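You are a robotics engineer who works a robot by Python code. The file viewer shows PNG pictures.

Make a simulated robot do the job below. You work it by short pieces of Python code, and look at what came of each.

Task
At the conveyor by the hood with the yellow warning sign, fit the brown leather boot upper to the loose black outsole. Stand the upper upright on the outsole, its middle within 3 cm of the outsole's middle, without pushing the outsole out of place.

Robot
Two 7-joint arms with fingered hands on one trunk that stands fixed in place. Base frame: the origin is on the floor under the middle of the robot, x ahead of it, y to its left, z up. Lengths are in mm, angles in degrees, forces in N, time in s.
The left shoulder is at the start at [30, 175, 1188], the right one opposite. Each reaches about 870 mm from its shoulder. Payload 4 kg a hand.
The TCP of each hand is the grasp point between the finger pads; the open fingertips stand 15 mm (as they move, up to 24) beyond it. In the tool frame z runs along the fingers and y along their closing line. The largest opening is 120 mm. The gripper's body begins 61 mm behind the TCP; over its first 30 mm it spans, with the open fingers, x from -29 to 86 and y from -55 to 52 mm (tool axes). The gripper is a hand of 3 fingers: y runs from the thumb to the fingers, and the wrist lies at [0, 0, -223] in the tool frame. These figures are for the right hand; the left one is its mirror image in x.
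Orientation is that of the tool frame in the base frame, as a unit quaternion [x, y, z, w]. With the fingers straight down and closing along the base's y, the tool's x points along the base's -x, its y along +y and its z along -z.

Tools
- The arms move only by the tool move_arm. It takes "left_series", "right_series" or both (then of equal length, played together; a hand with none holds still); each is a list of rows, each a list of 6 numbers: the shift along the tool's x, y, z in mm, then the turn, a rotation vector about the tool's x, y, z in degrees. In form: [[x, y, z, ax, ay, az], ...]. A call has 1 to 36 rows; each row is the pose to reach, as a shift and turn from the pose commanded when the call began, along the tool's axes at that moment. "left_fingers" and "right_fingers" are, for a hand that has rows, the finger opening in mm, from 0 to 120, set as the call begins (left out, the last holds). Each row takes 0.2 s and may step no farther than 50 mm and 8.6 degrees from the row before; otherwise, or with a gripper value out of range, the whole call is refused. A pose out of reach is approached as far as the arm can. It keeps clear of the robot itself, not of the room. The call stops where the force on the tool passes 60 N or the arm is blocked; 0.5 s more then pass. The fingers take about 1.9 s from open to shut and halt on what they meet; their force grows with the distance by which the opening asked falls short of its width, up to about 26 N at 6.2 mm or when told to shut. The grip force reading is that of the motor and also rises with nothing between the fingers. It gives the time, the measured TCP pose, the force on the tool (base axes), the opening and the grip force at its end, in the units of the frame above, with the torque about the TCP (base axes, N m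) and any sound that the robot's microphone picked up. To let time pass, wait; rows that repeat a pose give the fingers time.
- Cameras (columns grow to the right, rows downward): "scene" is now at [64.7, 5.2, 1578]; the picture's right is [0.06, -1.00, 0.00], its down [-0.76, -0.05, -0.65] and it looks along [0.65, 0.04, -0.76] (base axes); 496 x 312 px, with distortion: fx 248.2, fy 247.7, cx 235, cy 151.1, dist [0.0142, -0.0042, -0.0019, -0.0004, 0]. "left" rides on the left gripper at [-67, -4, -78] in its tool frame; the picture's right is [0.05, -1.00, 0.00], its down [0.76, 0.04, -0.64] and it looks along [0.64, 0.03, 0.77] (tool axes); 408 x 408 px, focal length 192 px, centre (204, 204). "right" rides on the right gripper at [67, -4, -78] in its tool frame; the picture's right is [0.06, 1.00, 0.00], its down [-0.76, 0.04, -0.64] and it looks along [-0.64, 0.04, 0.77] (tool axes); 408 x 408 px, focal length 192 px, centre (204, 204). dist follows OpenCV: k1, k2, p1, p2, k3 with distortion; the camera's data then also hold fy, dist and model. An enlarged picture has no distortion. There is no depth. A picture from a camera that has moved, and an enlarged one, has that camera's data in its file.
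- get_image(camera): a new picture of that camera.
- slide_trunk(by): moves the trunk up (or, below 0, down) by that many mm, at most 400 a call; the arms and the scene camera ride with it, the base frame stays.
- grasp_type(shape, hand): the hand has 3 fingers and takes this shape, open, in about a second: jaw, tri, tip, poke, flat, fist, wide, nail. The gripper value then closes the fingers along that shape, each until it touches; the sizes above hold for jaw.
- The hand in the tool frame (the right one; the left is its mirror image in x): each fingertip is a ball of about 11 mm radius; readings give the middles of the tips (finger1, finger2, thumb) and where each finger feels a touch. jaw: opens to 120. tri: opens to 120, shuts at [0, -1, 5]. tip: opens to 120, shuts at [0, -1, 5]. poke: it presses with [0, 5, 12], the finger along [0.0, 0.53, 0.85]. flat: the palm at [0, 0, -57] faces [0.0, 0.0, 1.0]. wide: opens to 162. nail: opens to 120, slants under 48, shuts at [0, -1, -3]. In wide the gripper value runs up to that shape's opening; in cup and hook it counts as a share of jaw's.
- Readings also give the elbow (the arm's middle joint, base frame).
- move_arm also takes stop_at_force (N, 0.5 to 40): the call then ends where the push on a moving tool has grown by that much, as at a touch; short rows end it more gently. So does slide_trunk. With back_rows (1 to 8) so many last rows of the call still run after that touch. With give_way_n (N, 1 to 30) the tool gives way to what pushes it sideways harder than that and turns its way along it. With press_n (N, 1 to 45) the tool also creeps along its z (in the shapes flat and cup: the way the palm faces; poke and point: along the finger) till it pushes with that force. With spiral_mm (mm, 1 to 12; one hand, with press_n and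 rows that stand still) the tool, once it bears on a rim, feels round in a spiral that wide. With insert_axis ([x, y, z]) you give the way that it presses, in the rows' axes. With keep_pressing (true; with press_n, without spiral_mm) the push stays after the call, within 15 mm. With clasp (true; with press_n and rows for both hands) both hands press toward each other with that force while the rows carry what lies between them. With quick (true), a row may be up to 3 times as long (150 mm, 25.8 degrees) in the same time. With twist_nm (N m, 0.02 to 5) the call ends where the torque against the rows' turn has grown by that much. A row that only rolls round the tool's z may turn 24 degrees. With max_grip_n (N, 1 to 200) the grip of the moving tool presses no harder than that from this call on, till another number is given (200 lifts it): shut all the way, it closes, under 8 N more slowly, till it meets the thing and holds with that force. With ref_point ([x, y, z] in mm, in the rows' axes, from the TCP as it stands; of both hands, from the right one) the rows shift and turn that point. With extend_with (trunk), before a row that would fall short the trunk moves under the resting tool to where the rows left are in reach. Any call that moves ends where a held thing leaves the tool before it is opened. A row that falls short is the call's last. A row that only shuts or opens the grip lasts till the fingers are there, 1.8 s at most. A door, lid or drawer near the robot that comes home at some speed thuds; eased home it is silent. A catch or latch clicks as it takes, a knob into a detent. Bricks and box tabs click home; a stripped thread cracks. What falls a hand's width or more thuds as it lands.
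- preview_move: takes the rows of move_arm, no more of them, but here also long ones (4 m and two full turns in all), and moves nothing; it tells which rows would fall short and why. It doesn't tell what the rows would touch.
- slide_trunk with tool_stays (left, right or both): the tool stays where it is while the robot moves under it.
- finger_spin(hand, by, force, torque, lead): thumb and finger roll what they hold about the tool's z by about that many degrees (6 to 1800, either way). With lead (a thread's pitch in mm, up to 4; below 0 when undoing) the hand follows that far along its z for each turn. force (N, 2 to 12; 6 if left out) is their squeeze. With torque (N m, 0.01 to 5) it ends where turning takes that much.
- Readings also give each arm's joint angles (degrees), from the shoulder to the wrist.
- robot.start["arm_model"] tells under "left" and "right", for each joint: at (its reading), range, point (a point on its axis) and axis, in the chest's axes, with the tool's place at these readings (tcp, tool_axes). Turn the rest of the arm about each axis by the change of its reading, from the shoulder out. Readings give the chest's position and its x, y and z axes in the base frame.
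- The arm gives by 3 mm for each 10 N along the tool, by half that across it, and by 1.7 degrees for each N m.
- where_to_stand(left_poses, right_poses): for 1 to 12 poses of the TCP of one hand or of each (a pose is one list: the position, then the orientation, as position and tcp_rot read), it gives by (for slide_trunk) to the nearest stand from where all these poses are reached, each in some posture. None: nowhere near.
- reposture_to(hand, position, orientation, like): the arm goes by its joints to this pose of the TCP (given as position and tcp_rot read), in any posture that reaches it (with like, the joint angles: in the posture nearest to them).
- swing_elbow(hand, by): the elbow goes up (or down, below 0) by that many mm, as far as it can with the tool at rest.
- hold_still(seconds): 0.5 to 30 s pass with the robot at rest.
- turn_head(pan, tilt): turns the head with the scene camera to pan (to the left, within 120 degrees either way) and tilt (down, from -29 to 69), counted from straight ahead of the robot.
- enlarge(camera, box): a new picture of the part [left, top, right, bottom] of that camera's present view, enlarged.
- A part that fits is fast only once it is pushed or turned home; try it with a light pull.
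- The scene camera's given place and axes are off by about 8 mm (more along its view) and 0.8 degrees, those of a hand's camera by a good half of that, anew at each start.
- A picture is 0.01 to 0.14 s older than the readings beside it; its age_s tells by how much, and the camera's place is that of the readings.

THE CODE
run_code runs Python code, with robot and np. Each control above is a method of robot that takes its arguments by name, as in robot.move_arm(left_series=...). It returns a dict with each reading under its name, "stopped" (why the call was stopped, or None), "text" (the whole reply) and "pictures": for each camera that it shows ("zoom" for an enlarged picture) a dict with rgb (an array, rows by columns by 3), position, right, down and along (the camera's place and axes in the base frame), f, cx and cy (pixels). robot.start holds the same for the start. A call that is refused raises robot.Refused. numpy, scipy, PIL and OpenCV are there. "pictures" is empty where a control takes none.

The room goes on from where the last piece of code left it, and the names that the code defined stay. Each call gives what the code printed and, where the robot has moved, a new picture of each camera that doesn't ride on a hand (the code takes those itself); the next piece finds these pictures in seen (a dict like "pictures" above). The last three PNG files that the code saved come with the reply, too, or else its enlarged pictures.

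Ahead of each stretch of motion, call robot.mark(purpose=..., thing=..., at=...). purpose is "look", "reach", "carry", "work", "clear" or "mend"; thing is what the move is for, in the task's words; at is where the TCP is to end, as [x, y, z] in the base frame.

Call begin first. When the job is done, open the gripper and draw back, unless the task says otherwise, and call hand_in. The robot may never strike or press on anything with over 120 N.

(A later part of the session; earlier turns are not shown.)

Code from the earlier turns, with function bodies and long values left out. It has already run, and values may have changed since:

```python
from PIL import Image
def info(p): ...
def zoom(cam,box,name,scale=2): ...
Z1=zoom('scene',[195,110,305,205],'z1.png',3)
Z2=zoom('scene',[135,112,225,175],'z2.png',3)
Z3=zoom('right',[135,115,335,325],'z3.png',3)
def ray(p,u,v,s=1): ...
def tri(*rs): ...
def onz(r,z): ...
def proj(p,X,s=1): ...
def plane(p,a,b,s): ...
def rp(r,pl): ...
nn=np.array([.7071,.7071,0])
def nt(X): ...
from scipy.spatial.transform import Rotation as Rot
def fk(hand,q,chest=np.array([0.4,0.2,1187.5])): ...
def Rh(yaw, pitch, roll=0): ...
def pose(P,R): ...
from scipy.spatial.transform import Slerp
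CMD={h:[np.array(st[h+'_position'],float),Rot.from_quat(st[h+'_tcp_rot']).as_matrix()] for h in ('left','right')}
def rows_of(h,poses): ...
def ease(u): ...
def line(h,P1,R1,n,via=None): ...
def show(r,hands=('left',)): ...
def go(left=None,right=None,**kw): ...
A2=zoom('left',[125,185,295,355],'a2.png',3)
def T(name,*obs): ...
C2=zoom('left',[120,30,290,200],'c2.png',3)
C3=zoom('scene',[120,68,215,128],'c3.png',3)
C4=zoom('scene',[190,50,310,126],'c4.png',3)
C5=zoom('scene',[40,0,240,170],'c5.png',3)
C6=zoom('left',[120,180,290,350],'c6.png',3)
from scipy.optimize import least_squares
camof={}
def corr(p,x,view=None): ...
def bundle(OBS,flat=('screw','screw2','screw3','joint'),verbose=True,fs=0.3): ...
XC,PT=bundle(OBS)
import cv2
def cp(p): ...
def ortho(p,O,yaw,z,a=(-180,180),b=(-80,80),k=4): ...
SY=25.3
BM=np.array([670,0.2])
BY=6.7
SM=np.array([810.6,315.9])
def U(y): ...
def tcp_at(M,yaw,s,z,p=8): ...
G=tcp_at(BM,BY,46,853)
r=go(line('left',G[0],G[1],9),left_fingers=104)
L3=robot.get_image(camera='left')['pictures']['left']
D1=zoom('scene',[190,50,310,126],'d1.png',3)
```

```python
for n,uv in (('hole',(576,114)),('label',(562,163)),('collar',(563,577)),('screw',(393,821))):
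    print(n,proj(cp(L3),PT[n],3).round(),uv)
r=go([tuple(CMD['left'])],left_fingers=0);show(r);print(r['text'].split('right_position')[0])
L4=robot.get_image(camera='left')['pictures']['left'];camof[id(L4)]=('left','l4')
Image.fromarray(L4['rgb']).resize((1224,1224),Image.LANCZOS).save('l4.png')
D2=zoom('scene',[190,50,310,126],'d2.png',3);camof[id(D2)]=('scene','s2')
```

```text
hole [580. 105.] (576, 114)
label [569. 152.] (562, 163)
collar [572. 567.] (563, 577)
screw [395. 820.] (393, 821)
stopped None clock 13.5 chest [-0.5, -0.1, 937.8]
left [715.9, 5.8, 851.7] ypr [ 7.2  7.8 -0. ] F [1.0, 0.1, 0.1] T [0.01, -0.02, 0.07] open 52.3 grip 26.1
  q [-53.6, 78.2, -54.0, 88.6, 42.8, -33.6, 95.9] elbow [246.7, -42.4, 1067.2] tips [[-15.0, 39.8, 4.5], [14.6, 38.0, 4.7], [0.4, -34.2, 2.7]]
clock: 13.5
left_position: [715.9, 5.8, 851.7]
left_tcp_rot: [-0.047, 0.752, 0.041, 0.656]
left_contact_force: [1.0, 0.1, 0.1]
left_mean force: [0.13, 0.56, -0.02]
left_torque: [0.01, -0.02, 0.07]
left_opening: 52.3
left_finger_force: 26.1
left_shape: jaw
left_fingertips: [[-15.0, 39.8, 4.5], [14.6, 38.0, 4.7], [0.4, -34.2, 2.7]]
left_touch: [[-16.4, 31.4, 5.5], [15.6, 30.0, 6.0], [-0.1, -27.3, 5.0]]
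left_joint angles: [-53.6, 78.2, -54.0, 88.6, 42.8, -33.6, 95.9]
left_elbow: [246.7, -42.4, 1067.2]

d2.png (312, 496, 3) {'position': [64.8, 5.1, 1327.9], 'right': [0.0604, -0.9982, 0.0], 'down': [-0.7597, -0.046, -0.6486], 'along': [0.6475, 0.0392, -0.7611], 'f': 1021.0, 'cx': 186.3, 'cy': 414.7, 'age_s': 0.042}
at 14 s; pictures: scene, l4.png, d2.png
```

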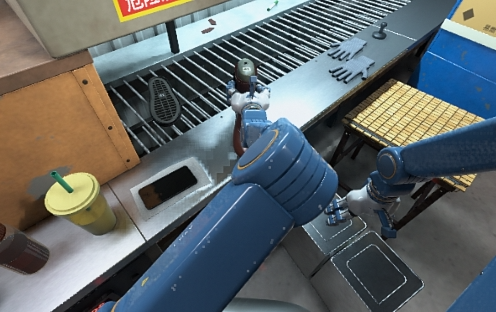

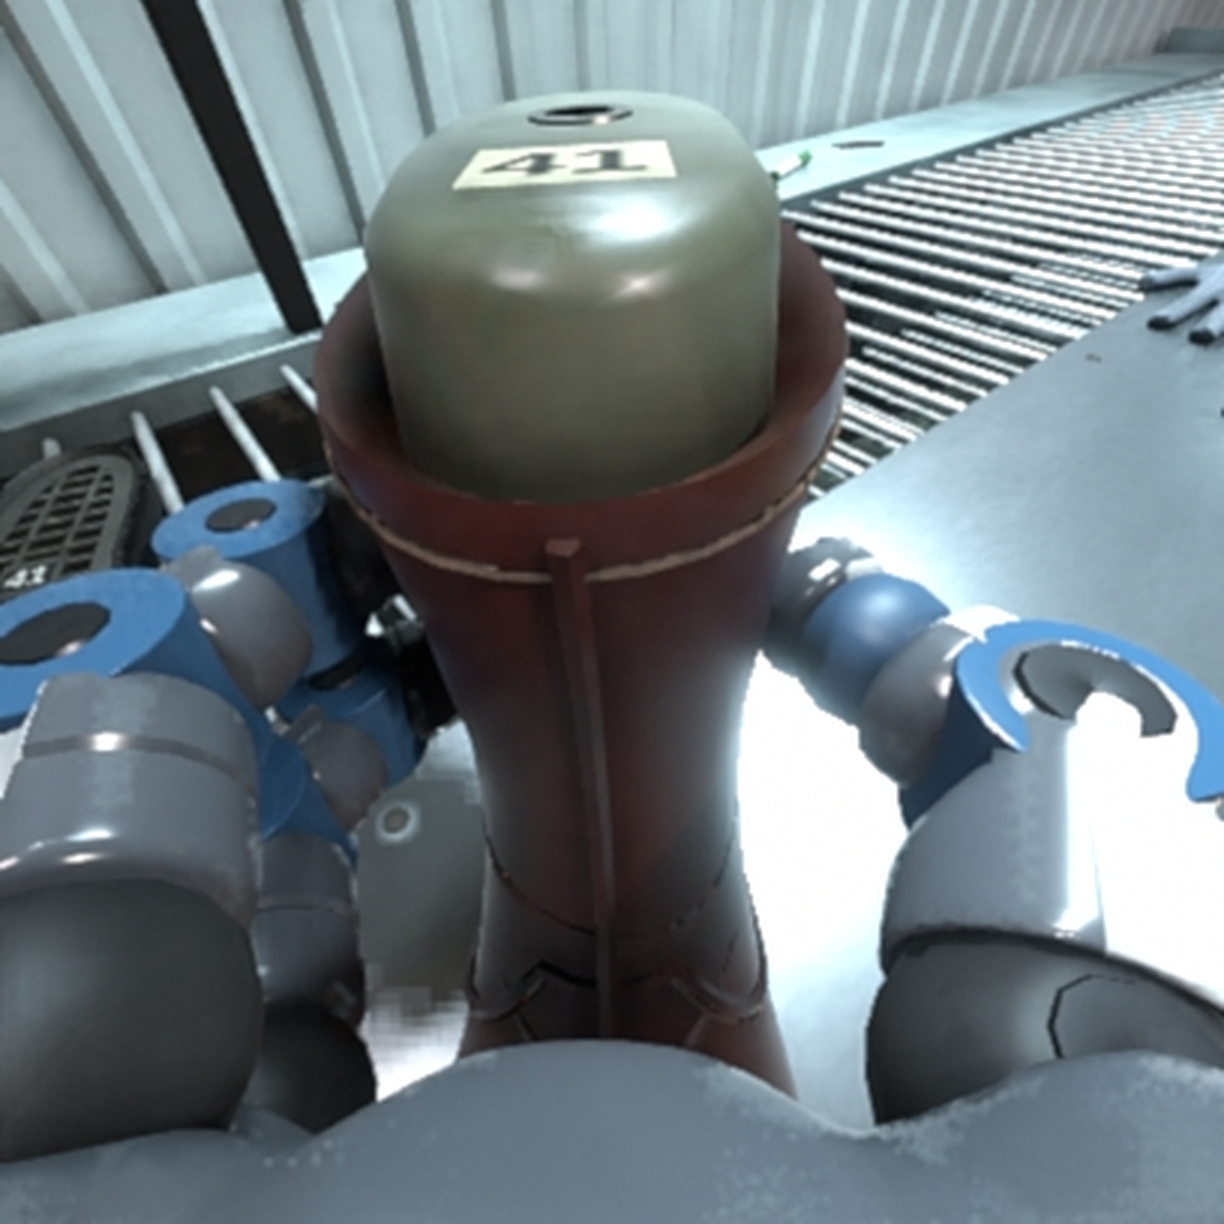

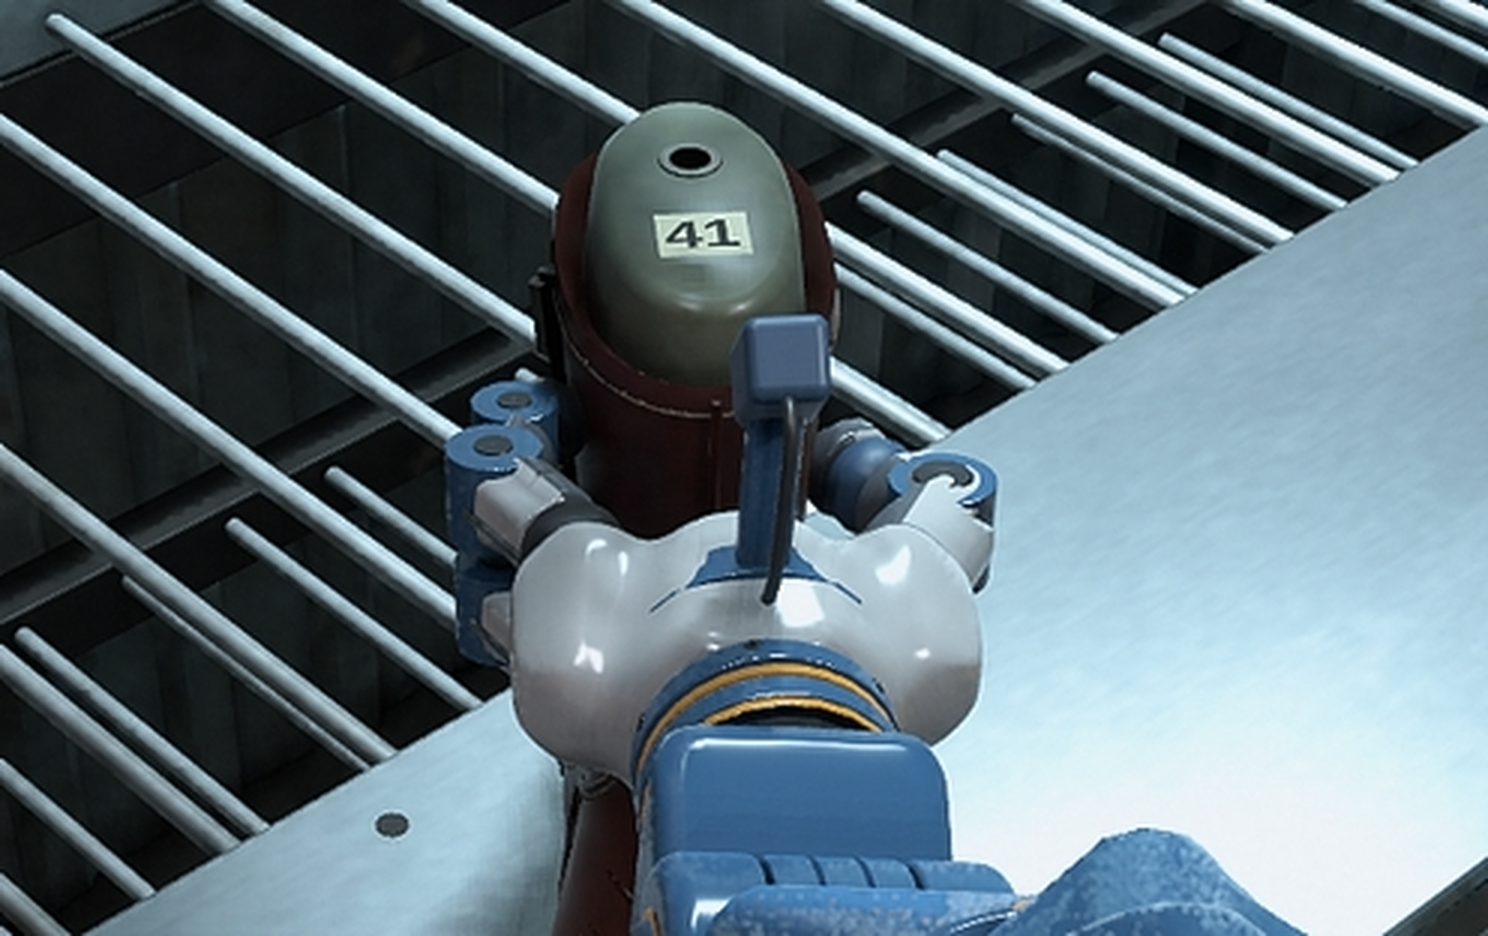

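```python
GP=np.array(CMD['left'][0]);GR=CMD['left'][1].copy()
GPm=np.array([715.8,5.6,851.7]);GRm=Rot.from_quat(r['left_tcp_rot']).as_matrix()
robot.mark(purpose="carry",thing="brown leather boot upper",at=[852,335,862])
r=go(line('left',GP+[0,0,50],GR,6));show(r);print(r.get('left_touch'))
L5=robot.get_image(camera='left')['pictures']['left'];camof[id(L5)]=('left','l5')
Image.fromarray(L5['rgb']).resize((1224,1224),Image.LANCZOS).save('l5.png')
D3=zoom('scene',[180,35,320,175],'d3.png',3);camof[id(D3)]=('scene','s3')
```

```text
stopped None clock 15.8 chest [1.0, 0.0, 937.4]
left [715.1, 5.9, 900.9] ypr [ 6.9  7.8 -0.1] F [0.1, 0.1, -8.3] T [0.01, -0.06, 0.0] open 52.2 grip 26.2
  q [-56.4, 73.0, -56.7, 89.8, 41.9, -29.5, 93.7] elbow [235.8, -36.0, 1099.9] tips [[-14.1, 40.3, 5.0], [17.0, 37.3, 4.7], [0.0, -35.2, 3.0]]
[[-15.1, 32.2, 5.9], [14.9, 28.8, 5.4], [0.0, -26.8, 5.5]]
d3.png (312, 496, 3) {'position': [65.6, 5.0, 1327.1], 'right': [0.0604, -0.9982, -0.0001], 'down': [-0.7601, -0.0459, -0.6481], 'along': [0.647, 0.0392, -0.7615], 'f': 553.3, 'cx': 214.5, 'cy': 257.9, 'age_s': 0.036}
at 16 s; pictures: scene, l5.png, d3.png
```

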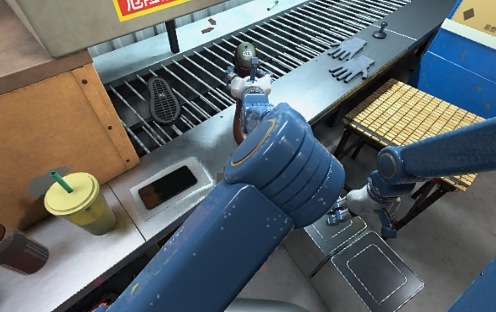

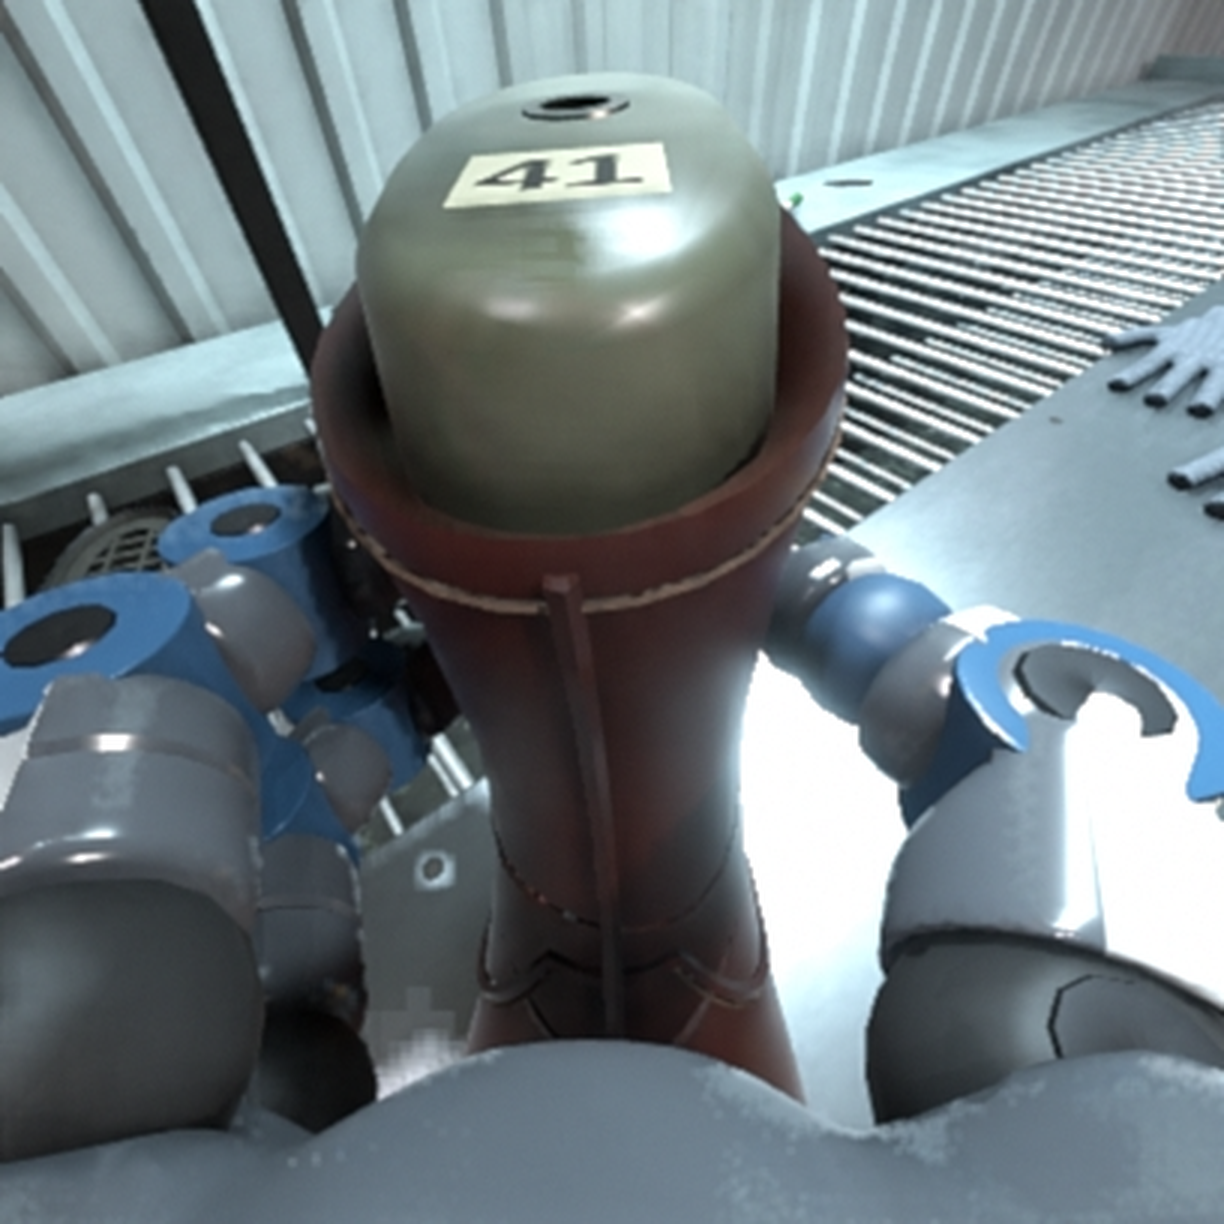

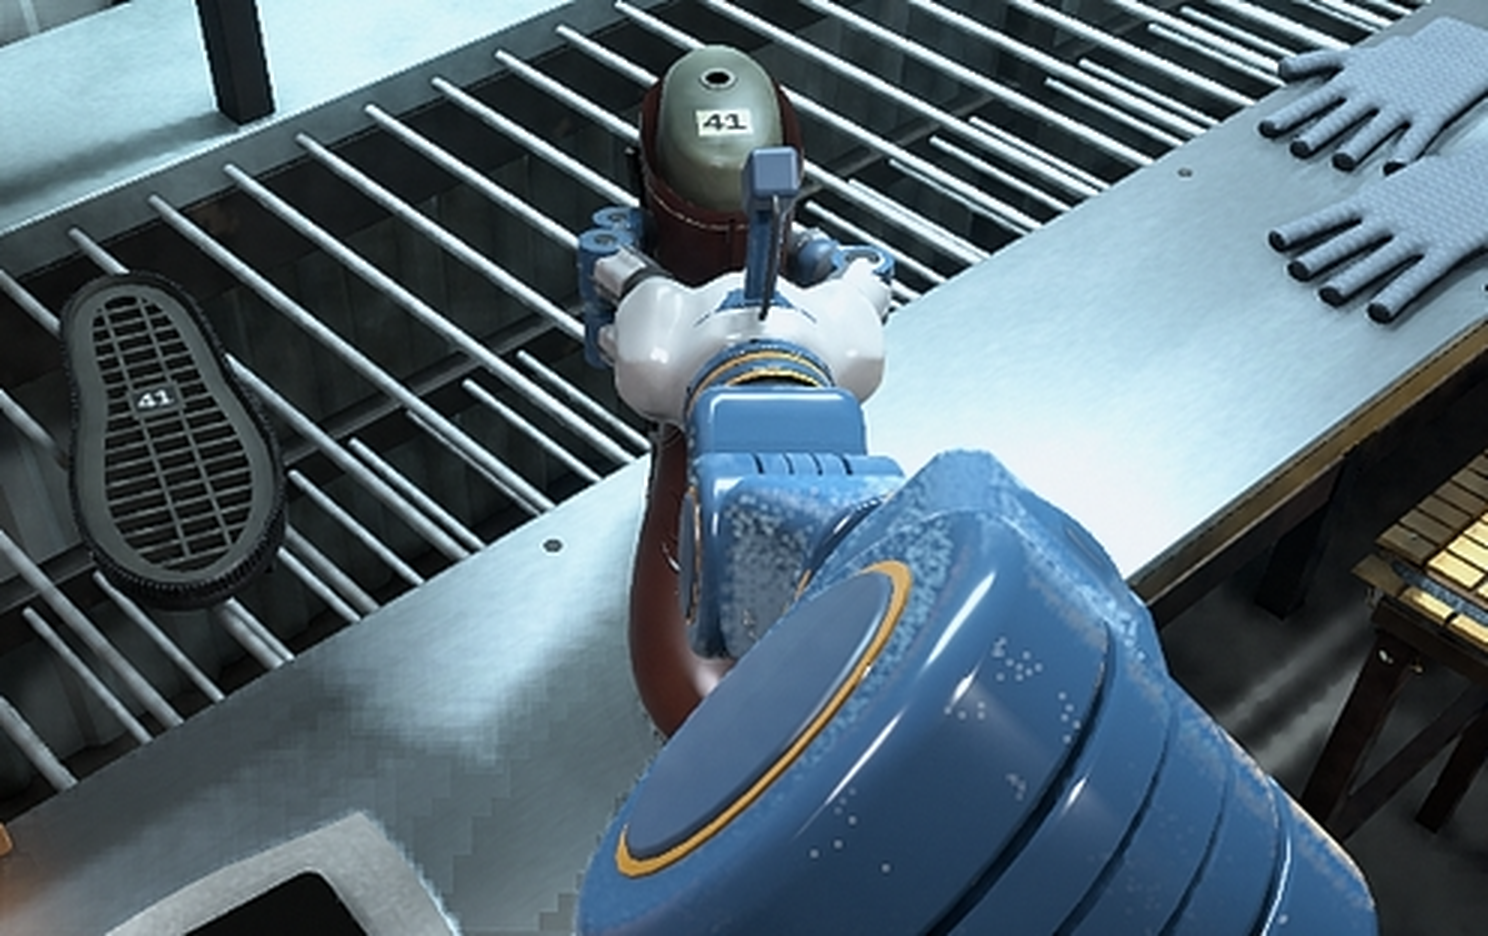

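```python
def fit_inhand(pic,pix,s=3):
    # boot points in the tool frame at grasp, from L4 rays + model depth
    def f(z):
        R=Rot.from_rotvec(np.radians(z[3:])).as_matrix()
        return np.concatenate([proj(TC(pic),R@BP[n]+z[:3],s)-pix[n] for n in pix])
    o=least_squares(f,np.zeros(6));return o.x,o.fun
q4=cp(L4)
# camera in tool frame
CAMT={'position':GRm.T@(q4['position']-GPm),'right':GRm.T@q4['right'],'down':GRm.T@q4['down'],'along':GRm.T@q4['along']}
def TC(p):
    q=dict(CAMT);q.update(f=p['f'],cx=p['cx'],cy=p['cy']);return q
px4={'hole':(581,113),'l1':(477,150),'l2':(666,141),'l3':(677,177),'l4':(453,189),'collar':(568,579),'seamtop':(563,543),'crease6':(603,935),'vL':(540,966),'vR':(671,966)}
px5={'hole':(576,104),'l1':(472,156),'l2':(664,142),'l3':(672,193),'l4':(443,208),'collar':(566,609),'seamtop':(562,579),'crease6':(608,925),'vL':(547,957),'vR':(679,957)}
extra={'l1':[(C2,491,141,3),(C4,653,221,3),(A2,552,194,3)],'l2':[(C2,661,131,3),(C4,744,218,3),(A2,635,192,3)],'l3':[(C2,665,168,3),(C4,753,261,3),(A2,639,249,3)],'l4':[(C2,483,180,3),(C4,659,265,3),(A2,552,251,3)],
'seamtop':[(C2,581,443,3),(C4,716,407,3)],'vL':[(C2,540,1052,3),(C4,668,719,3),(A2,578,580,3)],'vR':[(C2,682,1047,3),(C4,753,713,3),(A2,644,580,3)]}
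for n,ob in extra.items():
    PT[n],e=tri(*[ray(cp(p),u,v,s) for p,u,v,s in ob],ray(q4,*px4[n],3));print(n,PT[n],e)
BP={}
for n in px4:
    X=GRm.T@(PT[n]-GPm);o,d=ray(TC(L4),*px4[n],3);BP[n]=o+d*((X-o)@d)
z,res=fit_inhand(L5,px5);print(z.round(2),res.round(1))
```

```text
l1 [739.9  20.  910.8] [0.6, 0.4, 0.1, 0.9]
l2 [742.7  -2.1 910.7] [0.6, 0.2, 0.2, 0.7]
l3 [724.2  -4.4 910.8] [0.5, 0.3, 0.2, 0.8]
l4 [721.6  17.7 910.7] [0.5, 0.1, 0.1, 0.6]
seamtop [689.3   2.7 893.6] [0.4, 0.4, 0.4]
vL [673.8  11.2 813. ] [0.4, 0.7, 1.8, 1.6]
vR [676.   -9.7 813.4] [0.7, 0.3, 0.2, 0.8]
[ 0.99 -0.45  0.35  0.32 -2.67 -0.97] [ 0.6  1.  -2.4 -0.1 -0.8  0.4  1.  -1.7  2.1 -0.1  0.8  0.4 -1.5  0.2
  1.3  2.5  2.2 -1.2 -3.5 -1.2]
at 16 s; pictures: none, as the robot has not moved
```

```python
def H(P,R):
    M=np.eye(4);M[:3,:3]=R;M[:3,3]=P;return M
def Rz(a): return Rot.from_euler('z',a,degrees=True).as_matrix()
TB0=H([BM[0],BM[1],721.3],Rz(BY))
B0=np.linalg.inv(H(GPm,GRm))@TB0
def inhand(z): return H(z[:3],Rot.from_rotvec(np.radians(z[3:])).as_matrix())@B0
B1h=inhand(z)
TS=H(np.r_[SM-1.5*U(SY),730],Rz(SY))
TH=TS@np.linalg.inv(B1h);print(TH[:3,3].round(1),Rot.from_matrix(TH[:3,:3]@Rh(0,0).T).as_euler('ZYX',degrees=True).round(1))
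CMD['left']=[np.array([715.4,5.8,901.2]),Rot.from_quat(r['left_tcp_rot']).as_matrix()]
Pend=TH[:3,3]+[0,0,18]
n=17;P0,R0=CMD['left'];sl=Slerp([0,1],Rot.from_matrix([R0,TH[:3,:3]]));path=[]
for i in range(1,n+1):
    u=ease(i/n);P=P0+(Pend-P0)*u
    P[2]=P0[2]+(Pend[2]-P0[2])*ease(np.clip((i/n-.5)/.5,0,1))
    path.append((P,sl(u).as_matrix()))
pv=robot.preview_move(left_series=rows_of('left',path));print(pv['text'].split('left fingertips')[0])
assert 'every row is in reach' in pv['text']
robot.mark(purpose="carry",thing="brown leather boot upper",at=TH[:3,3].round().tolist())
r=go(path);show(r);print(r.get('left_touch'))
L6=robot.get_image(camera='left')['pictures']['left'];camof[id(L6)]=('left','l6')
Image.fromarray(L6['rgb']).resize((1224,1224),Image.LANCZOS).save('l6.png')
E1=zoom('scene',[95,25,235,145],'e1.png',3);camof[id(E1)]=('scene','s4')
```

```text
[850.6 335.3 861.4] [26.1 10.5  1. ]
every row is in reach

stopped None clock 19.8 chest [2.0, -0.3, 936.9]
left [852.8, 334.2, 881.2] ypr [25.8 10.2  1. ] F [0.0, 0.2, -9.3] T [-0.01, -0.03, -0.02] open 51.7 grip 26.2
  q [-12.9, 89.8, -91.9, 39.2, 64.7, 2.9, 97.6] elbow [359.5, 140.6, 954.5] tips [[-15.1, 39.2, 5.0], [14.5, 37.0, 5.5], [0.0, -35.2, 3.0]]
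[[-15.5, 32.4, 6.3], [14.1, 30.2, 5.9], [-0.3, -27.3, 5.4]]
e1.png (312, 496, 3) {'position': [66.1, 5.5, 1326.3], 'right': [0.0603, -0.9982, 0.0002], 'down': [-0.7604, -0.0461, -0.6478], 'along': [0.6467, 0.0389, -0.7618], 'f': 646.2, 'cx': 429.3, 'cy': 327.0, 'age_s': 0.042}
at 20 s; pictures: scene, l6.png, e1.png
```

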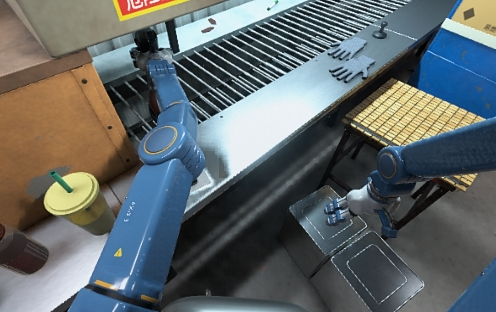

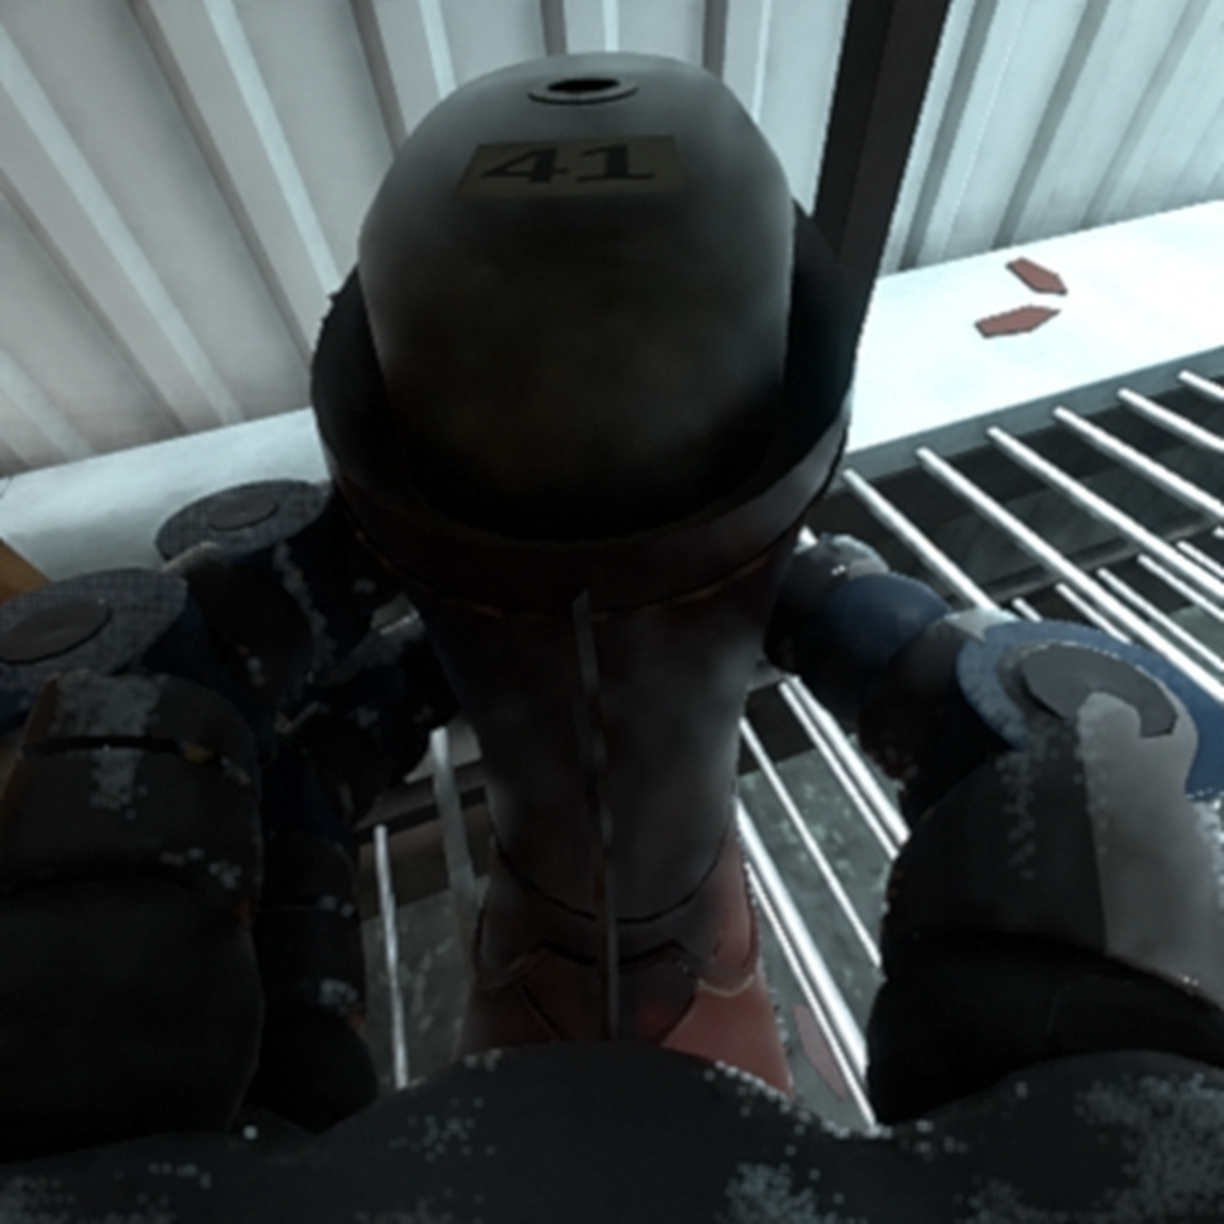

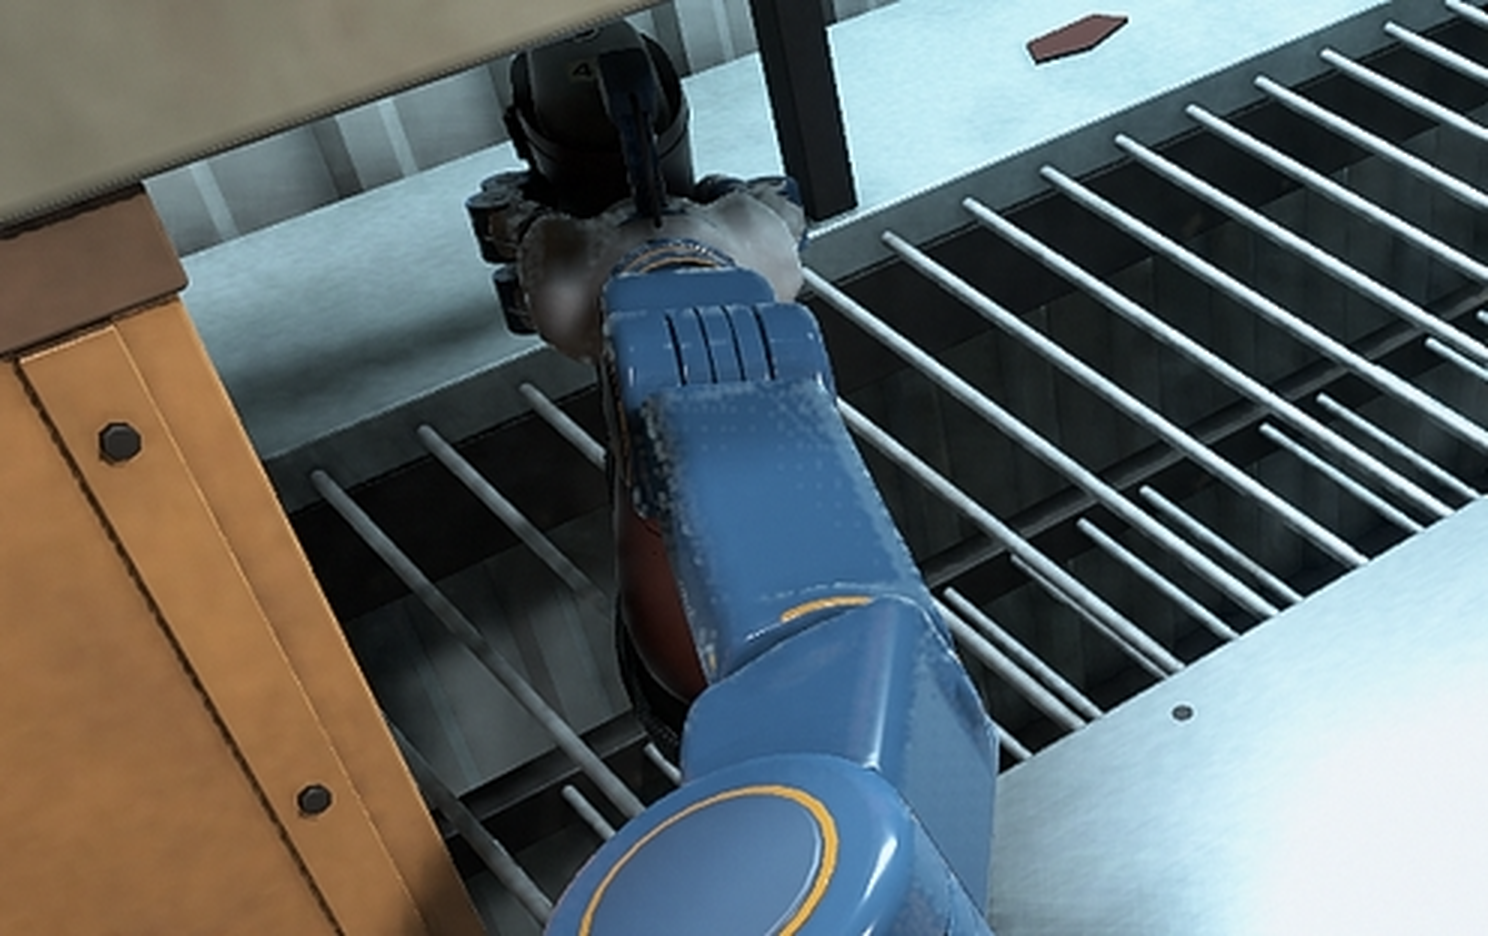

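```python
def bright(p,name,g=.5,scale=3):
    im=(255*(p['rgb']/255.)**g).astype('u1');Image.fromarray(im).resize((im.shape[1]*scale,im.shape[0]*scale),Image.LANCZOS).save(name)
F1=robot.enlarge(camera='left',box=[130,10,270,150])['pictures']['zoom'];bright(F1,'f1.png',.6)
F2=robot.enlarge(camera='left',box=[110,170,290,350])['pictures']['zoom'];bright(F2,'f2.png',.6)
F3=robot.enlarge(camera='scene',box=[120,68,215,128])['pictures']['zoom'];bright(F3,'f3.png',.6)
camof[id(F1)]=camof[id(F2)]=('left','l6');camof[id(F3)]=('scene','s4')
r6=r
```

```text
at 20 s; pictures: f1.png, f2.png, f3.png
```

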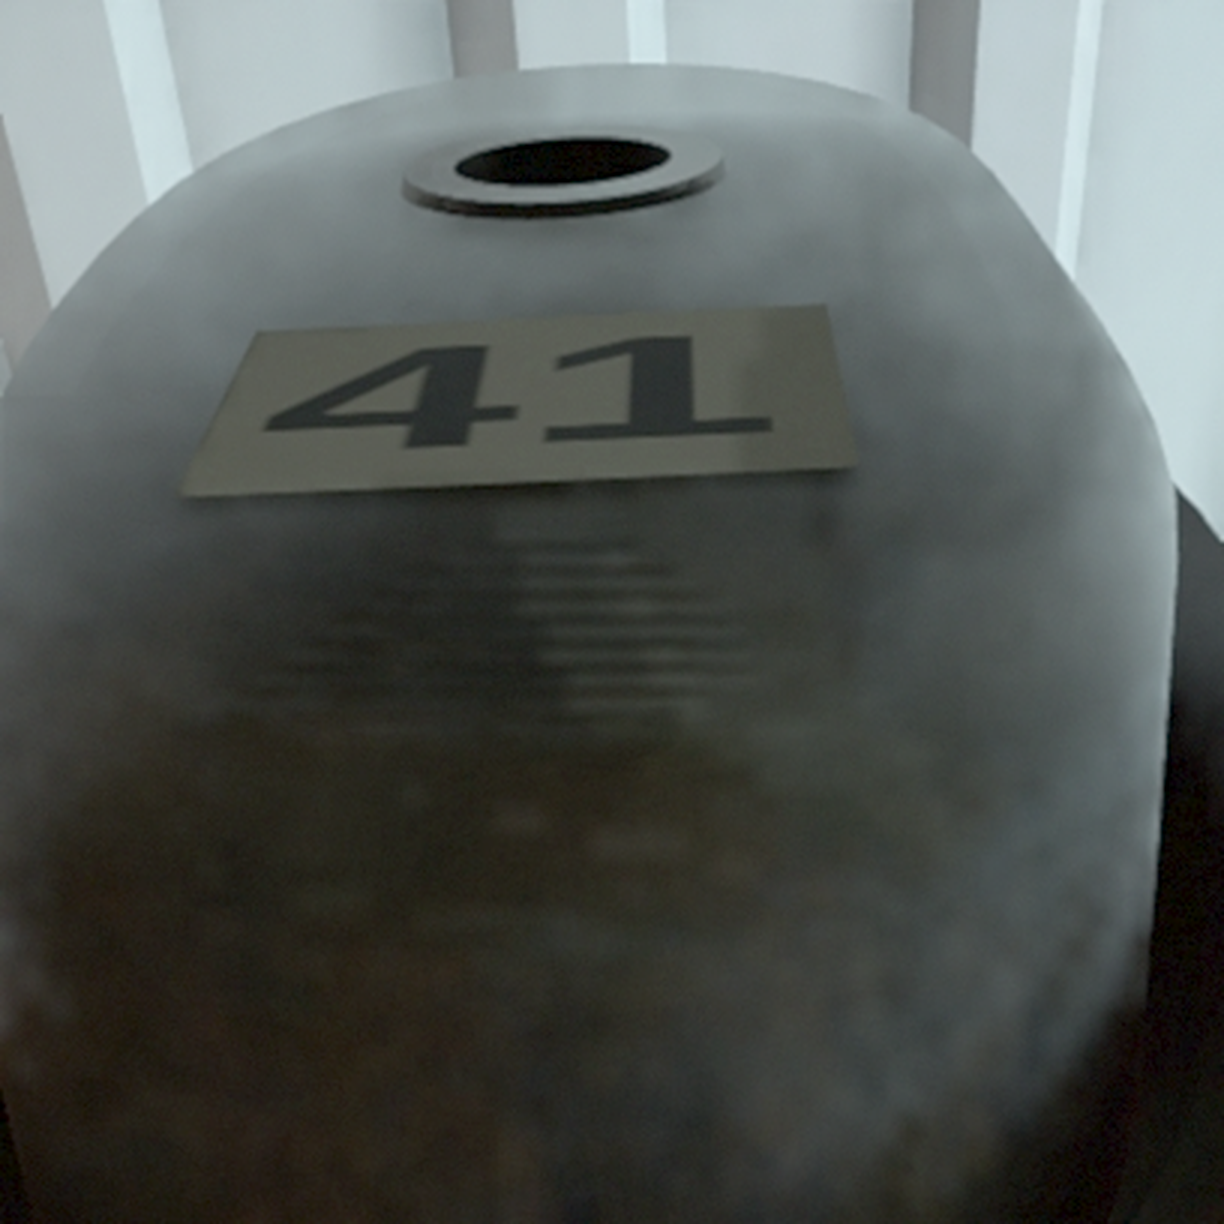

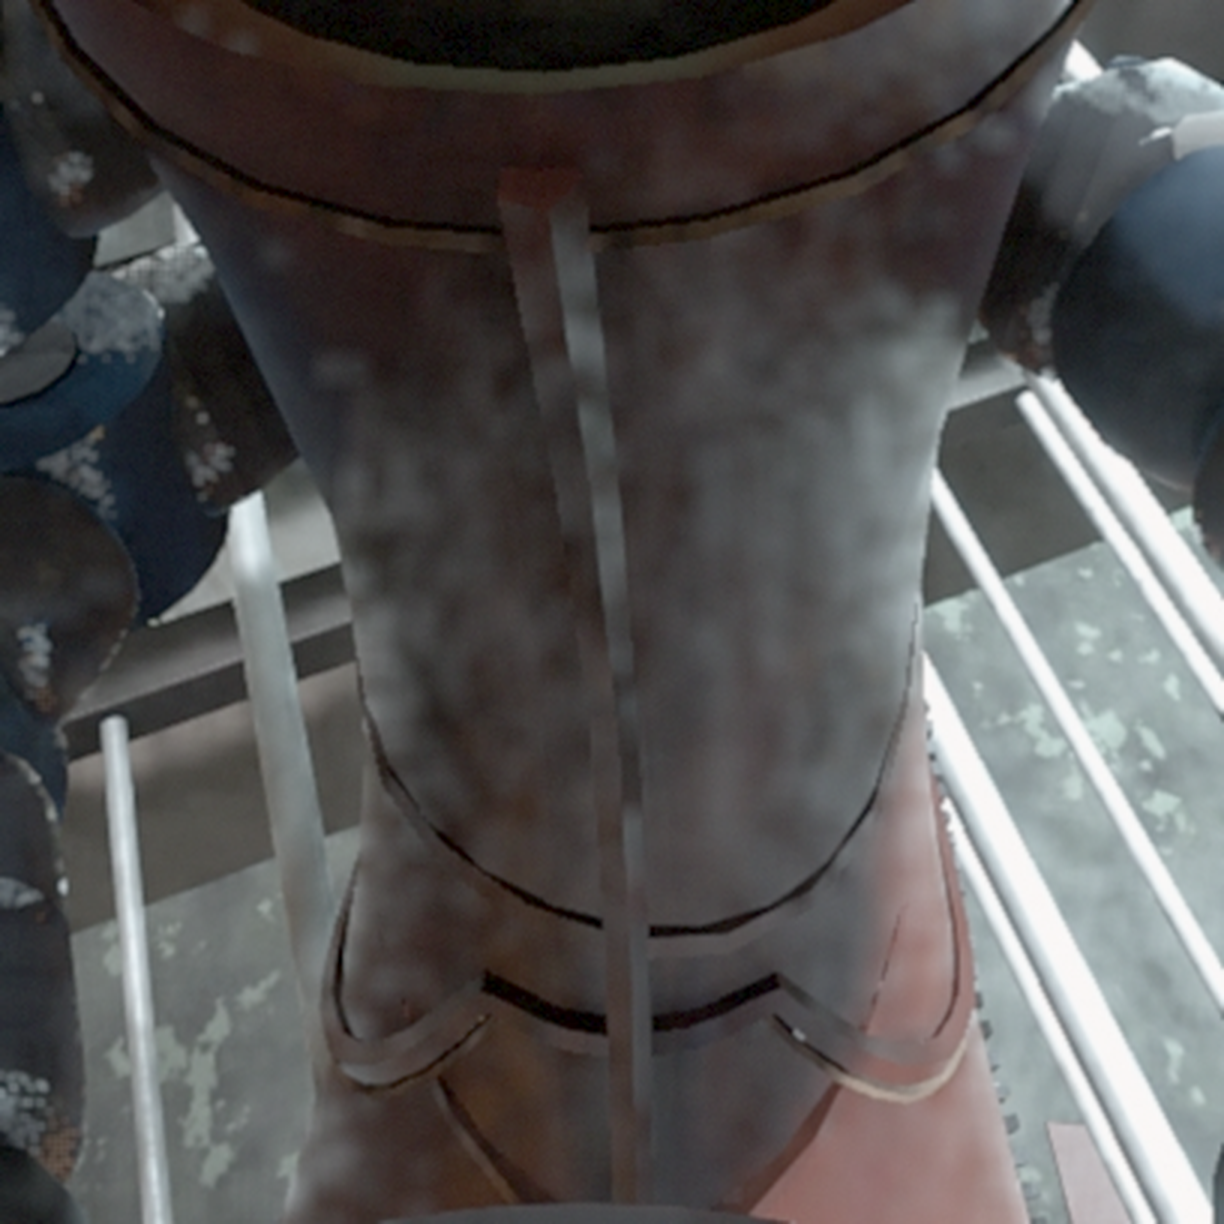

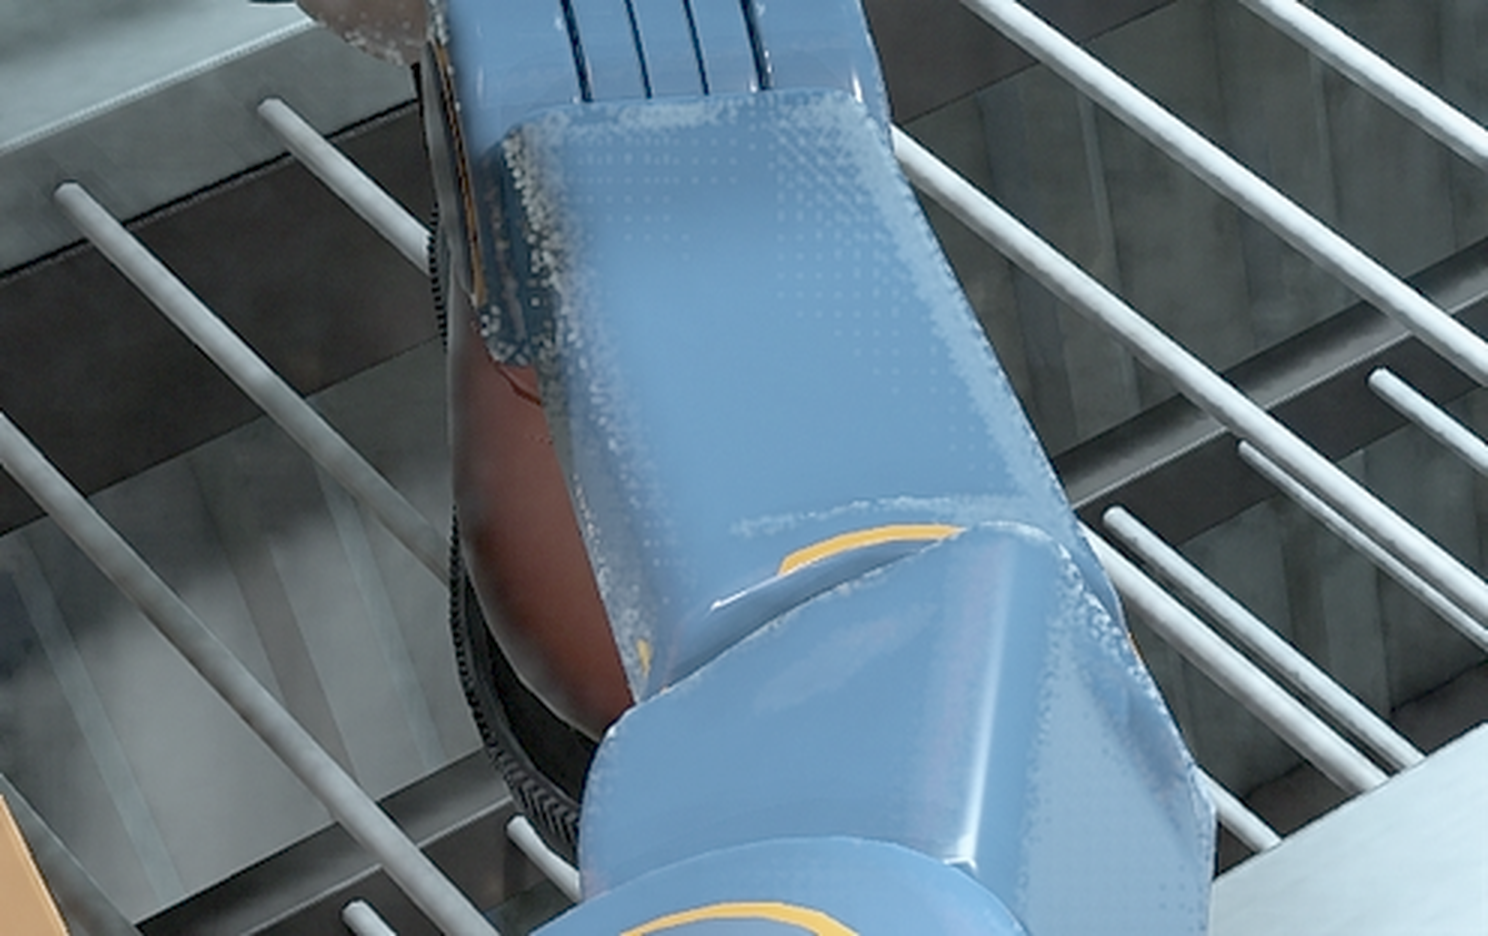

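```python
def tofull(p,u,v): return ((u/3-p['cx'])/p['f']*L6['f']+204)*3,((v/3-p['cy'])/p['f']*L6['f']+204)*3
px6={'hole':tofull(F1,563,161),'l1':tofull(F1,259,331),'l2':tofull(F1,827,305),'l3':tofull(F1,858,466),'l4':tofull(F1,181,495),
'collar':tofull(F2,548,241),'seamtop':tofull(F2,541,183),'crease6':tofull(F2,626,934),'vL':tofull(F2,487,980),'vR':tofull(F2,777,981)}
z6,res=fit_inhand(L6,px6);print(z6.round(2),res.round(1))
B2h=inhand(z6)
Pm=np.array(r6['left_position']);Rm=Rot.from_quat(r6['left_tcp_rot']).as_matrix()
# hand pose from the camera's data as a second reading
q6=cp(L6);Rc=np.array([q6['right'],q6['down'],q6['along']]).T@np.array([CAMT['right'],CAMT['down'],CAMT['along']]);Pc=q6['position']-Rc@CAMT['position']
print('hand',Pm,Pc.round(1))
for P_,R_ in ((Pm,Rm),(Pc,Rc)):
    D=np.linalg.inv(TS)@H(P_,R_)@B2h;print('boot in sole frame',D[:3,3].round(1),Rot.from_matrix(D[:3,:3]).as_euler('ZYX',degrees=True).round(2))
print('scrap',proj(q6,PT['scrap'],3).round(),(1059,311))
TH2=TS@np.linalg.inv(B2h);print(TH2[:3,3].round(1),Rot.from_matrix(TH2[:3,:3]@Rh(0,0).T).as_euler('ZYX',degrees=True).round(1))
# outline check: boot outline (picked at z=732 in the first view) drawn into the scene picture
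outl=np.array([(-136,8),(-130,25),(-120,35),(-100,45),(-80,49.5),(-55,51),(-30,49),(0,45)])
im=(255*(F3['rgb']/255.)**.6).astype('u1');im=cv2.resize(im,None,fx=3,fy=3,interpolation=cv2.INTER_CUBIC)
W=H(Pm,Rm)@B2h
for a,b in outl:
    u,v=proj(cp(F3),(W@[a,b,10.7,1])[:3],3);cv2.circle(im,(int(u),int(v)),4,(0,255,0),-1)
for n in ('rod2','rod3'):
    u,v=proj(cp(F3),PT[n],3);cv2.circle(im,(int(u),int(v)),4,(255,0,0),-1)
Image.fromarray(im).save('chk.png')
```

```text
[ 0.49 -0.58  0.88  0.54 -4.53 -0.05] [ 1.5  2.2 -3.4 -0.7  0.9 -1.6  1.4 -0.6 -0.4  1.8  1.2  1.  -0.6 -1.2
 -0.1 -4.4  1.6  1.5 -2.4  2.2]
hand [852.8 334.2 881.2] [853.1 335.3 881.7]
boot in sole frame [ 6.9  0.4 18.6] [-0.65 -2.07  0.9 ]
boot in sole frame [ 7.5  1.8 19.1] [-0.67 -2.04  1.09]
scrap [1073.  308.] (1059, 311)
[850.  335.2 861.1] [26.3 12.3  0.1]
at 20 s; pictures: chk.png
```

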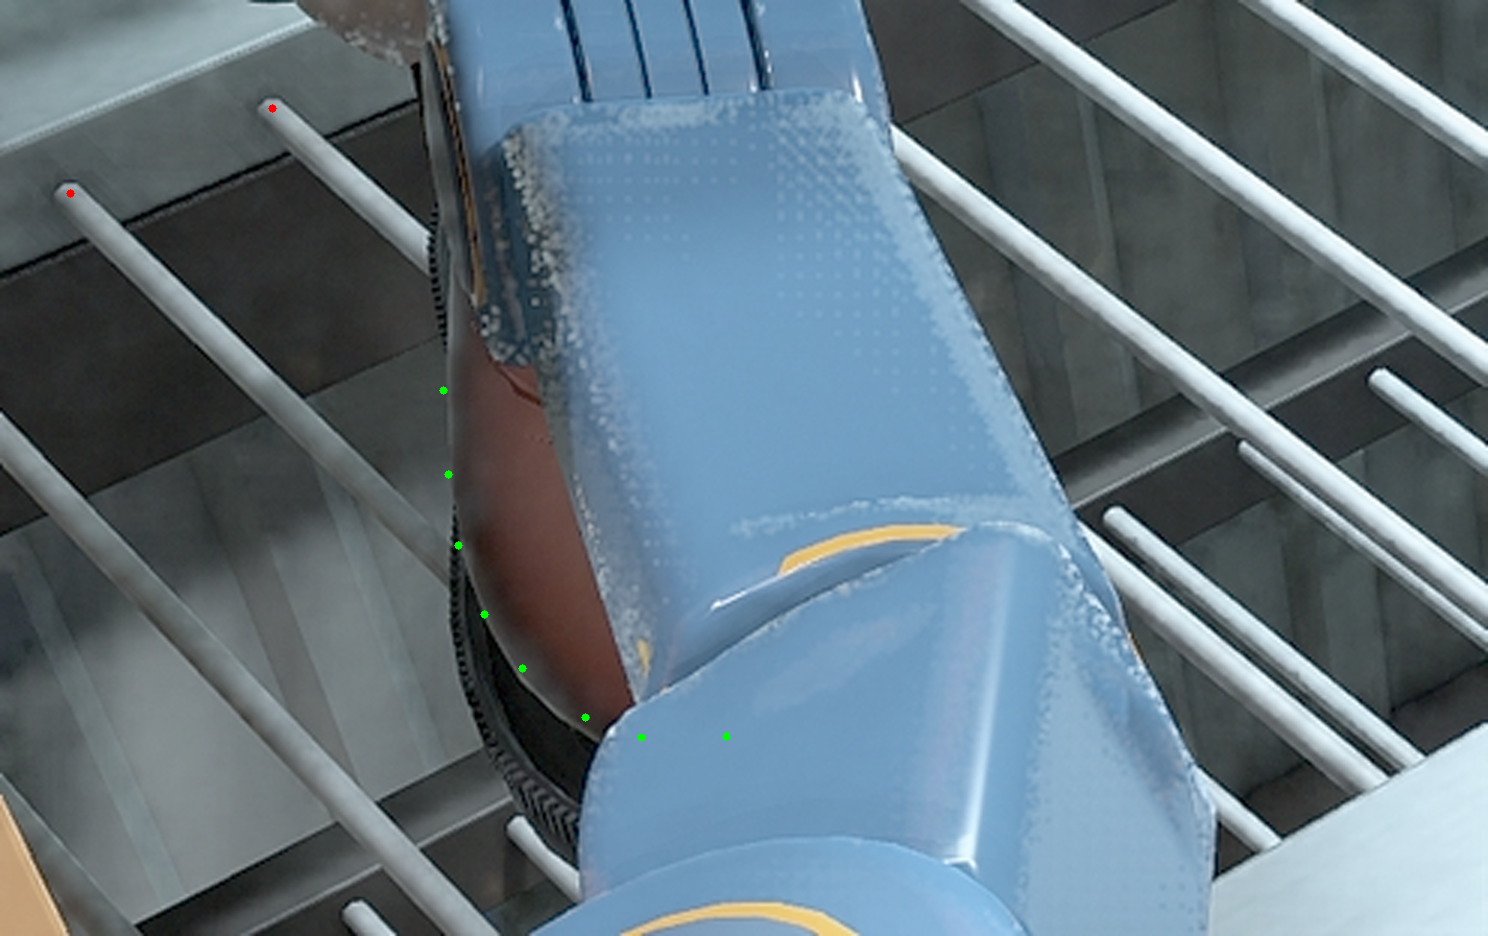

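```python
CMD['left']=[(Pm+Pc)/2,Rm]
Pt=TH2[:3,3].copy();Rt=TH2[:3,:3]
path=line('left',Pt+[0,0,9.5],Rt,4)+[(Pt+[0,0,dz],Rt) for dz in np.arange(8,-4.1,-1.5)]
robot.mark(purpose="carry",thing="brown leather boot upper",at=Pt.round().tolist())
r=go(path,stop_at_force=7);show(r);print(r['text'].split('right_position')[0])
r7=r
L7=robot.get_image(camera='left')['pictures']['left'];camof[id(L7)]=('left','l7')
G1=robot.enlarge(camera='left',box=[130,10,270,150])['pictures']['zoom'];bright(G1,'g1.png',.6)
G2=robot.enlarge(camera='left',box=[110,170,290,350])['pictures']['zoom'];bright(G2,'g2.png',.6)
G3=robot.enlarge(camera='scene',box=[120,68,215,128])['pictures']['zoom'];bright(G3,'g3.png',.6);camof[id(G3)]=('scene','s5')
```

```text
stopped stopped in row 13 (left hand): the force on the tool changed by as much as was asked; the commanded pose now lies on the row's line, as far along as the tool got clock 23.1 chest [1.5, -0.5, 936.9]
left [849.2, 335.3, 860.5] ypr [26.5 12.6 -0.2] F [0.7, -0.1, -4.0] T [-0.11, -0.13, 0.01] open 51.4 grip 26.2
  q [-12.2, 91.9, -94.6, 38.8, 66.0, 5.2, 101.1] elbow [362.9, 137.1, 941.3] tips [[-16.1, 38.4, 4.9], [14.5, 37.0, 5.5], [0.0, -35.2, 3.0]]
clock: 23.1
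left_position: [849.2, 335.3, 860.5]
left_tcp_rot: [-0.18, 0.759, 0.142, 0.609]
left_contact_force: [0.7, -0.1, -4.0]
left_torque: [-0.11, -0.13, 0.01]
left_opening: 51.4
left_finger_force: 26.2
left_shape: jaw
left_fingertips: [[-16.1, 38.4, 4.9], [14.5, 37.0, 5.5], [0.0, -35.2, 3.0]]
left_touch: [[-16.0, 32.4, 6.2], [13.5, 28.9, 5.7], [-0.3, -26.4, 4.2]]
left_joint angles: [-12.2, 91.9, -94.6, 38.8, 66.0, 5.2, 101.1]
left_elbow: [362.9, 137.1, 941.3]
at 23 s; pictures: scene, g1.png, g2.png, g3.png
```

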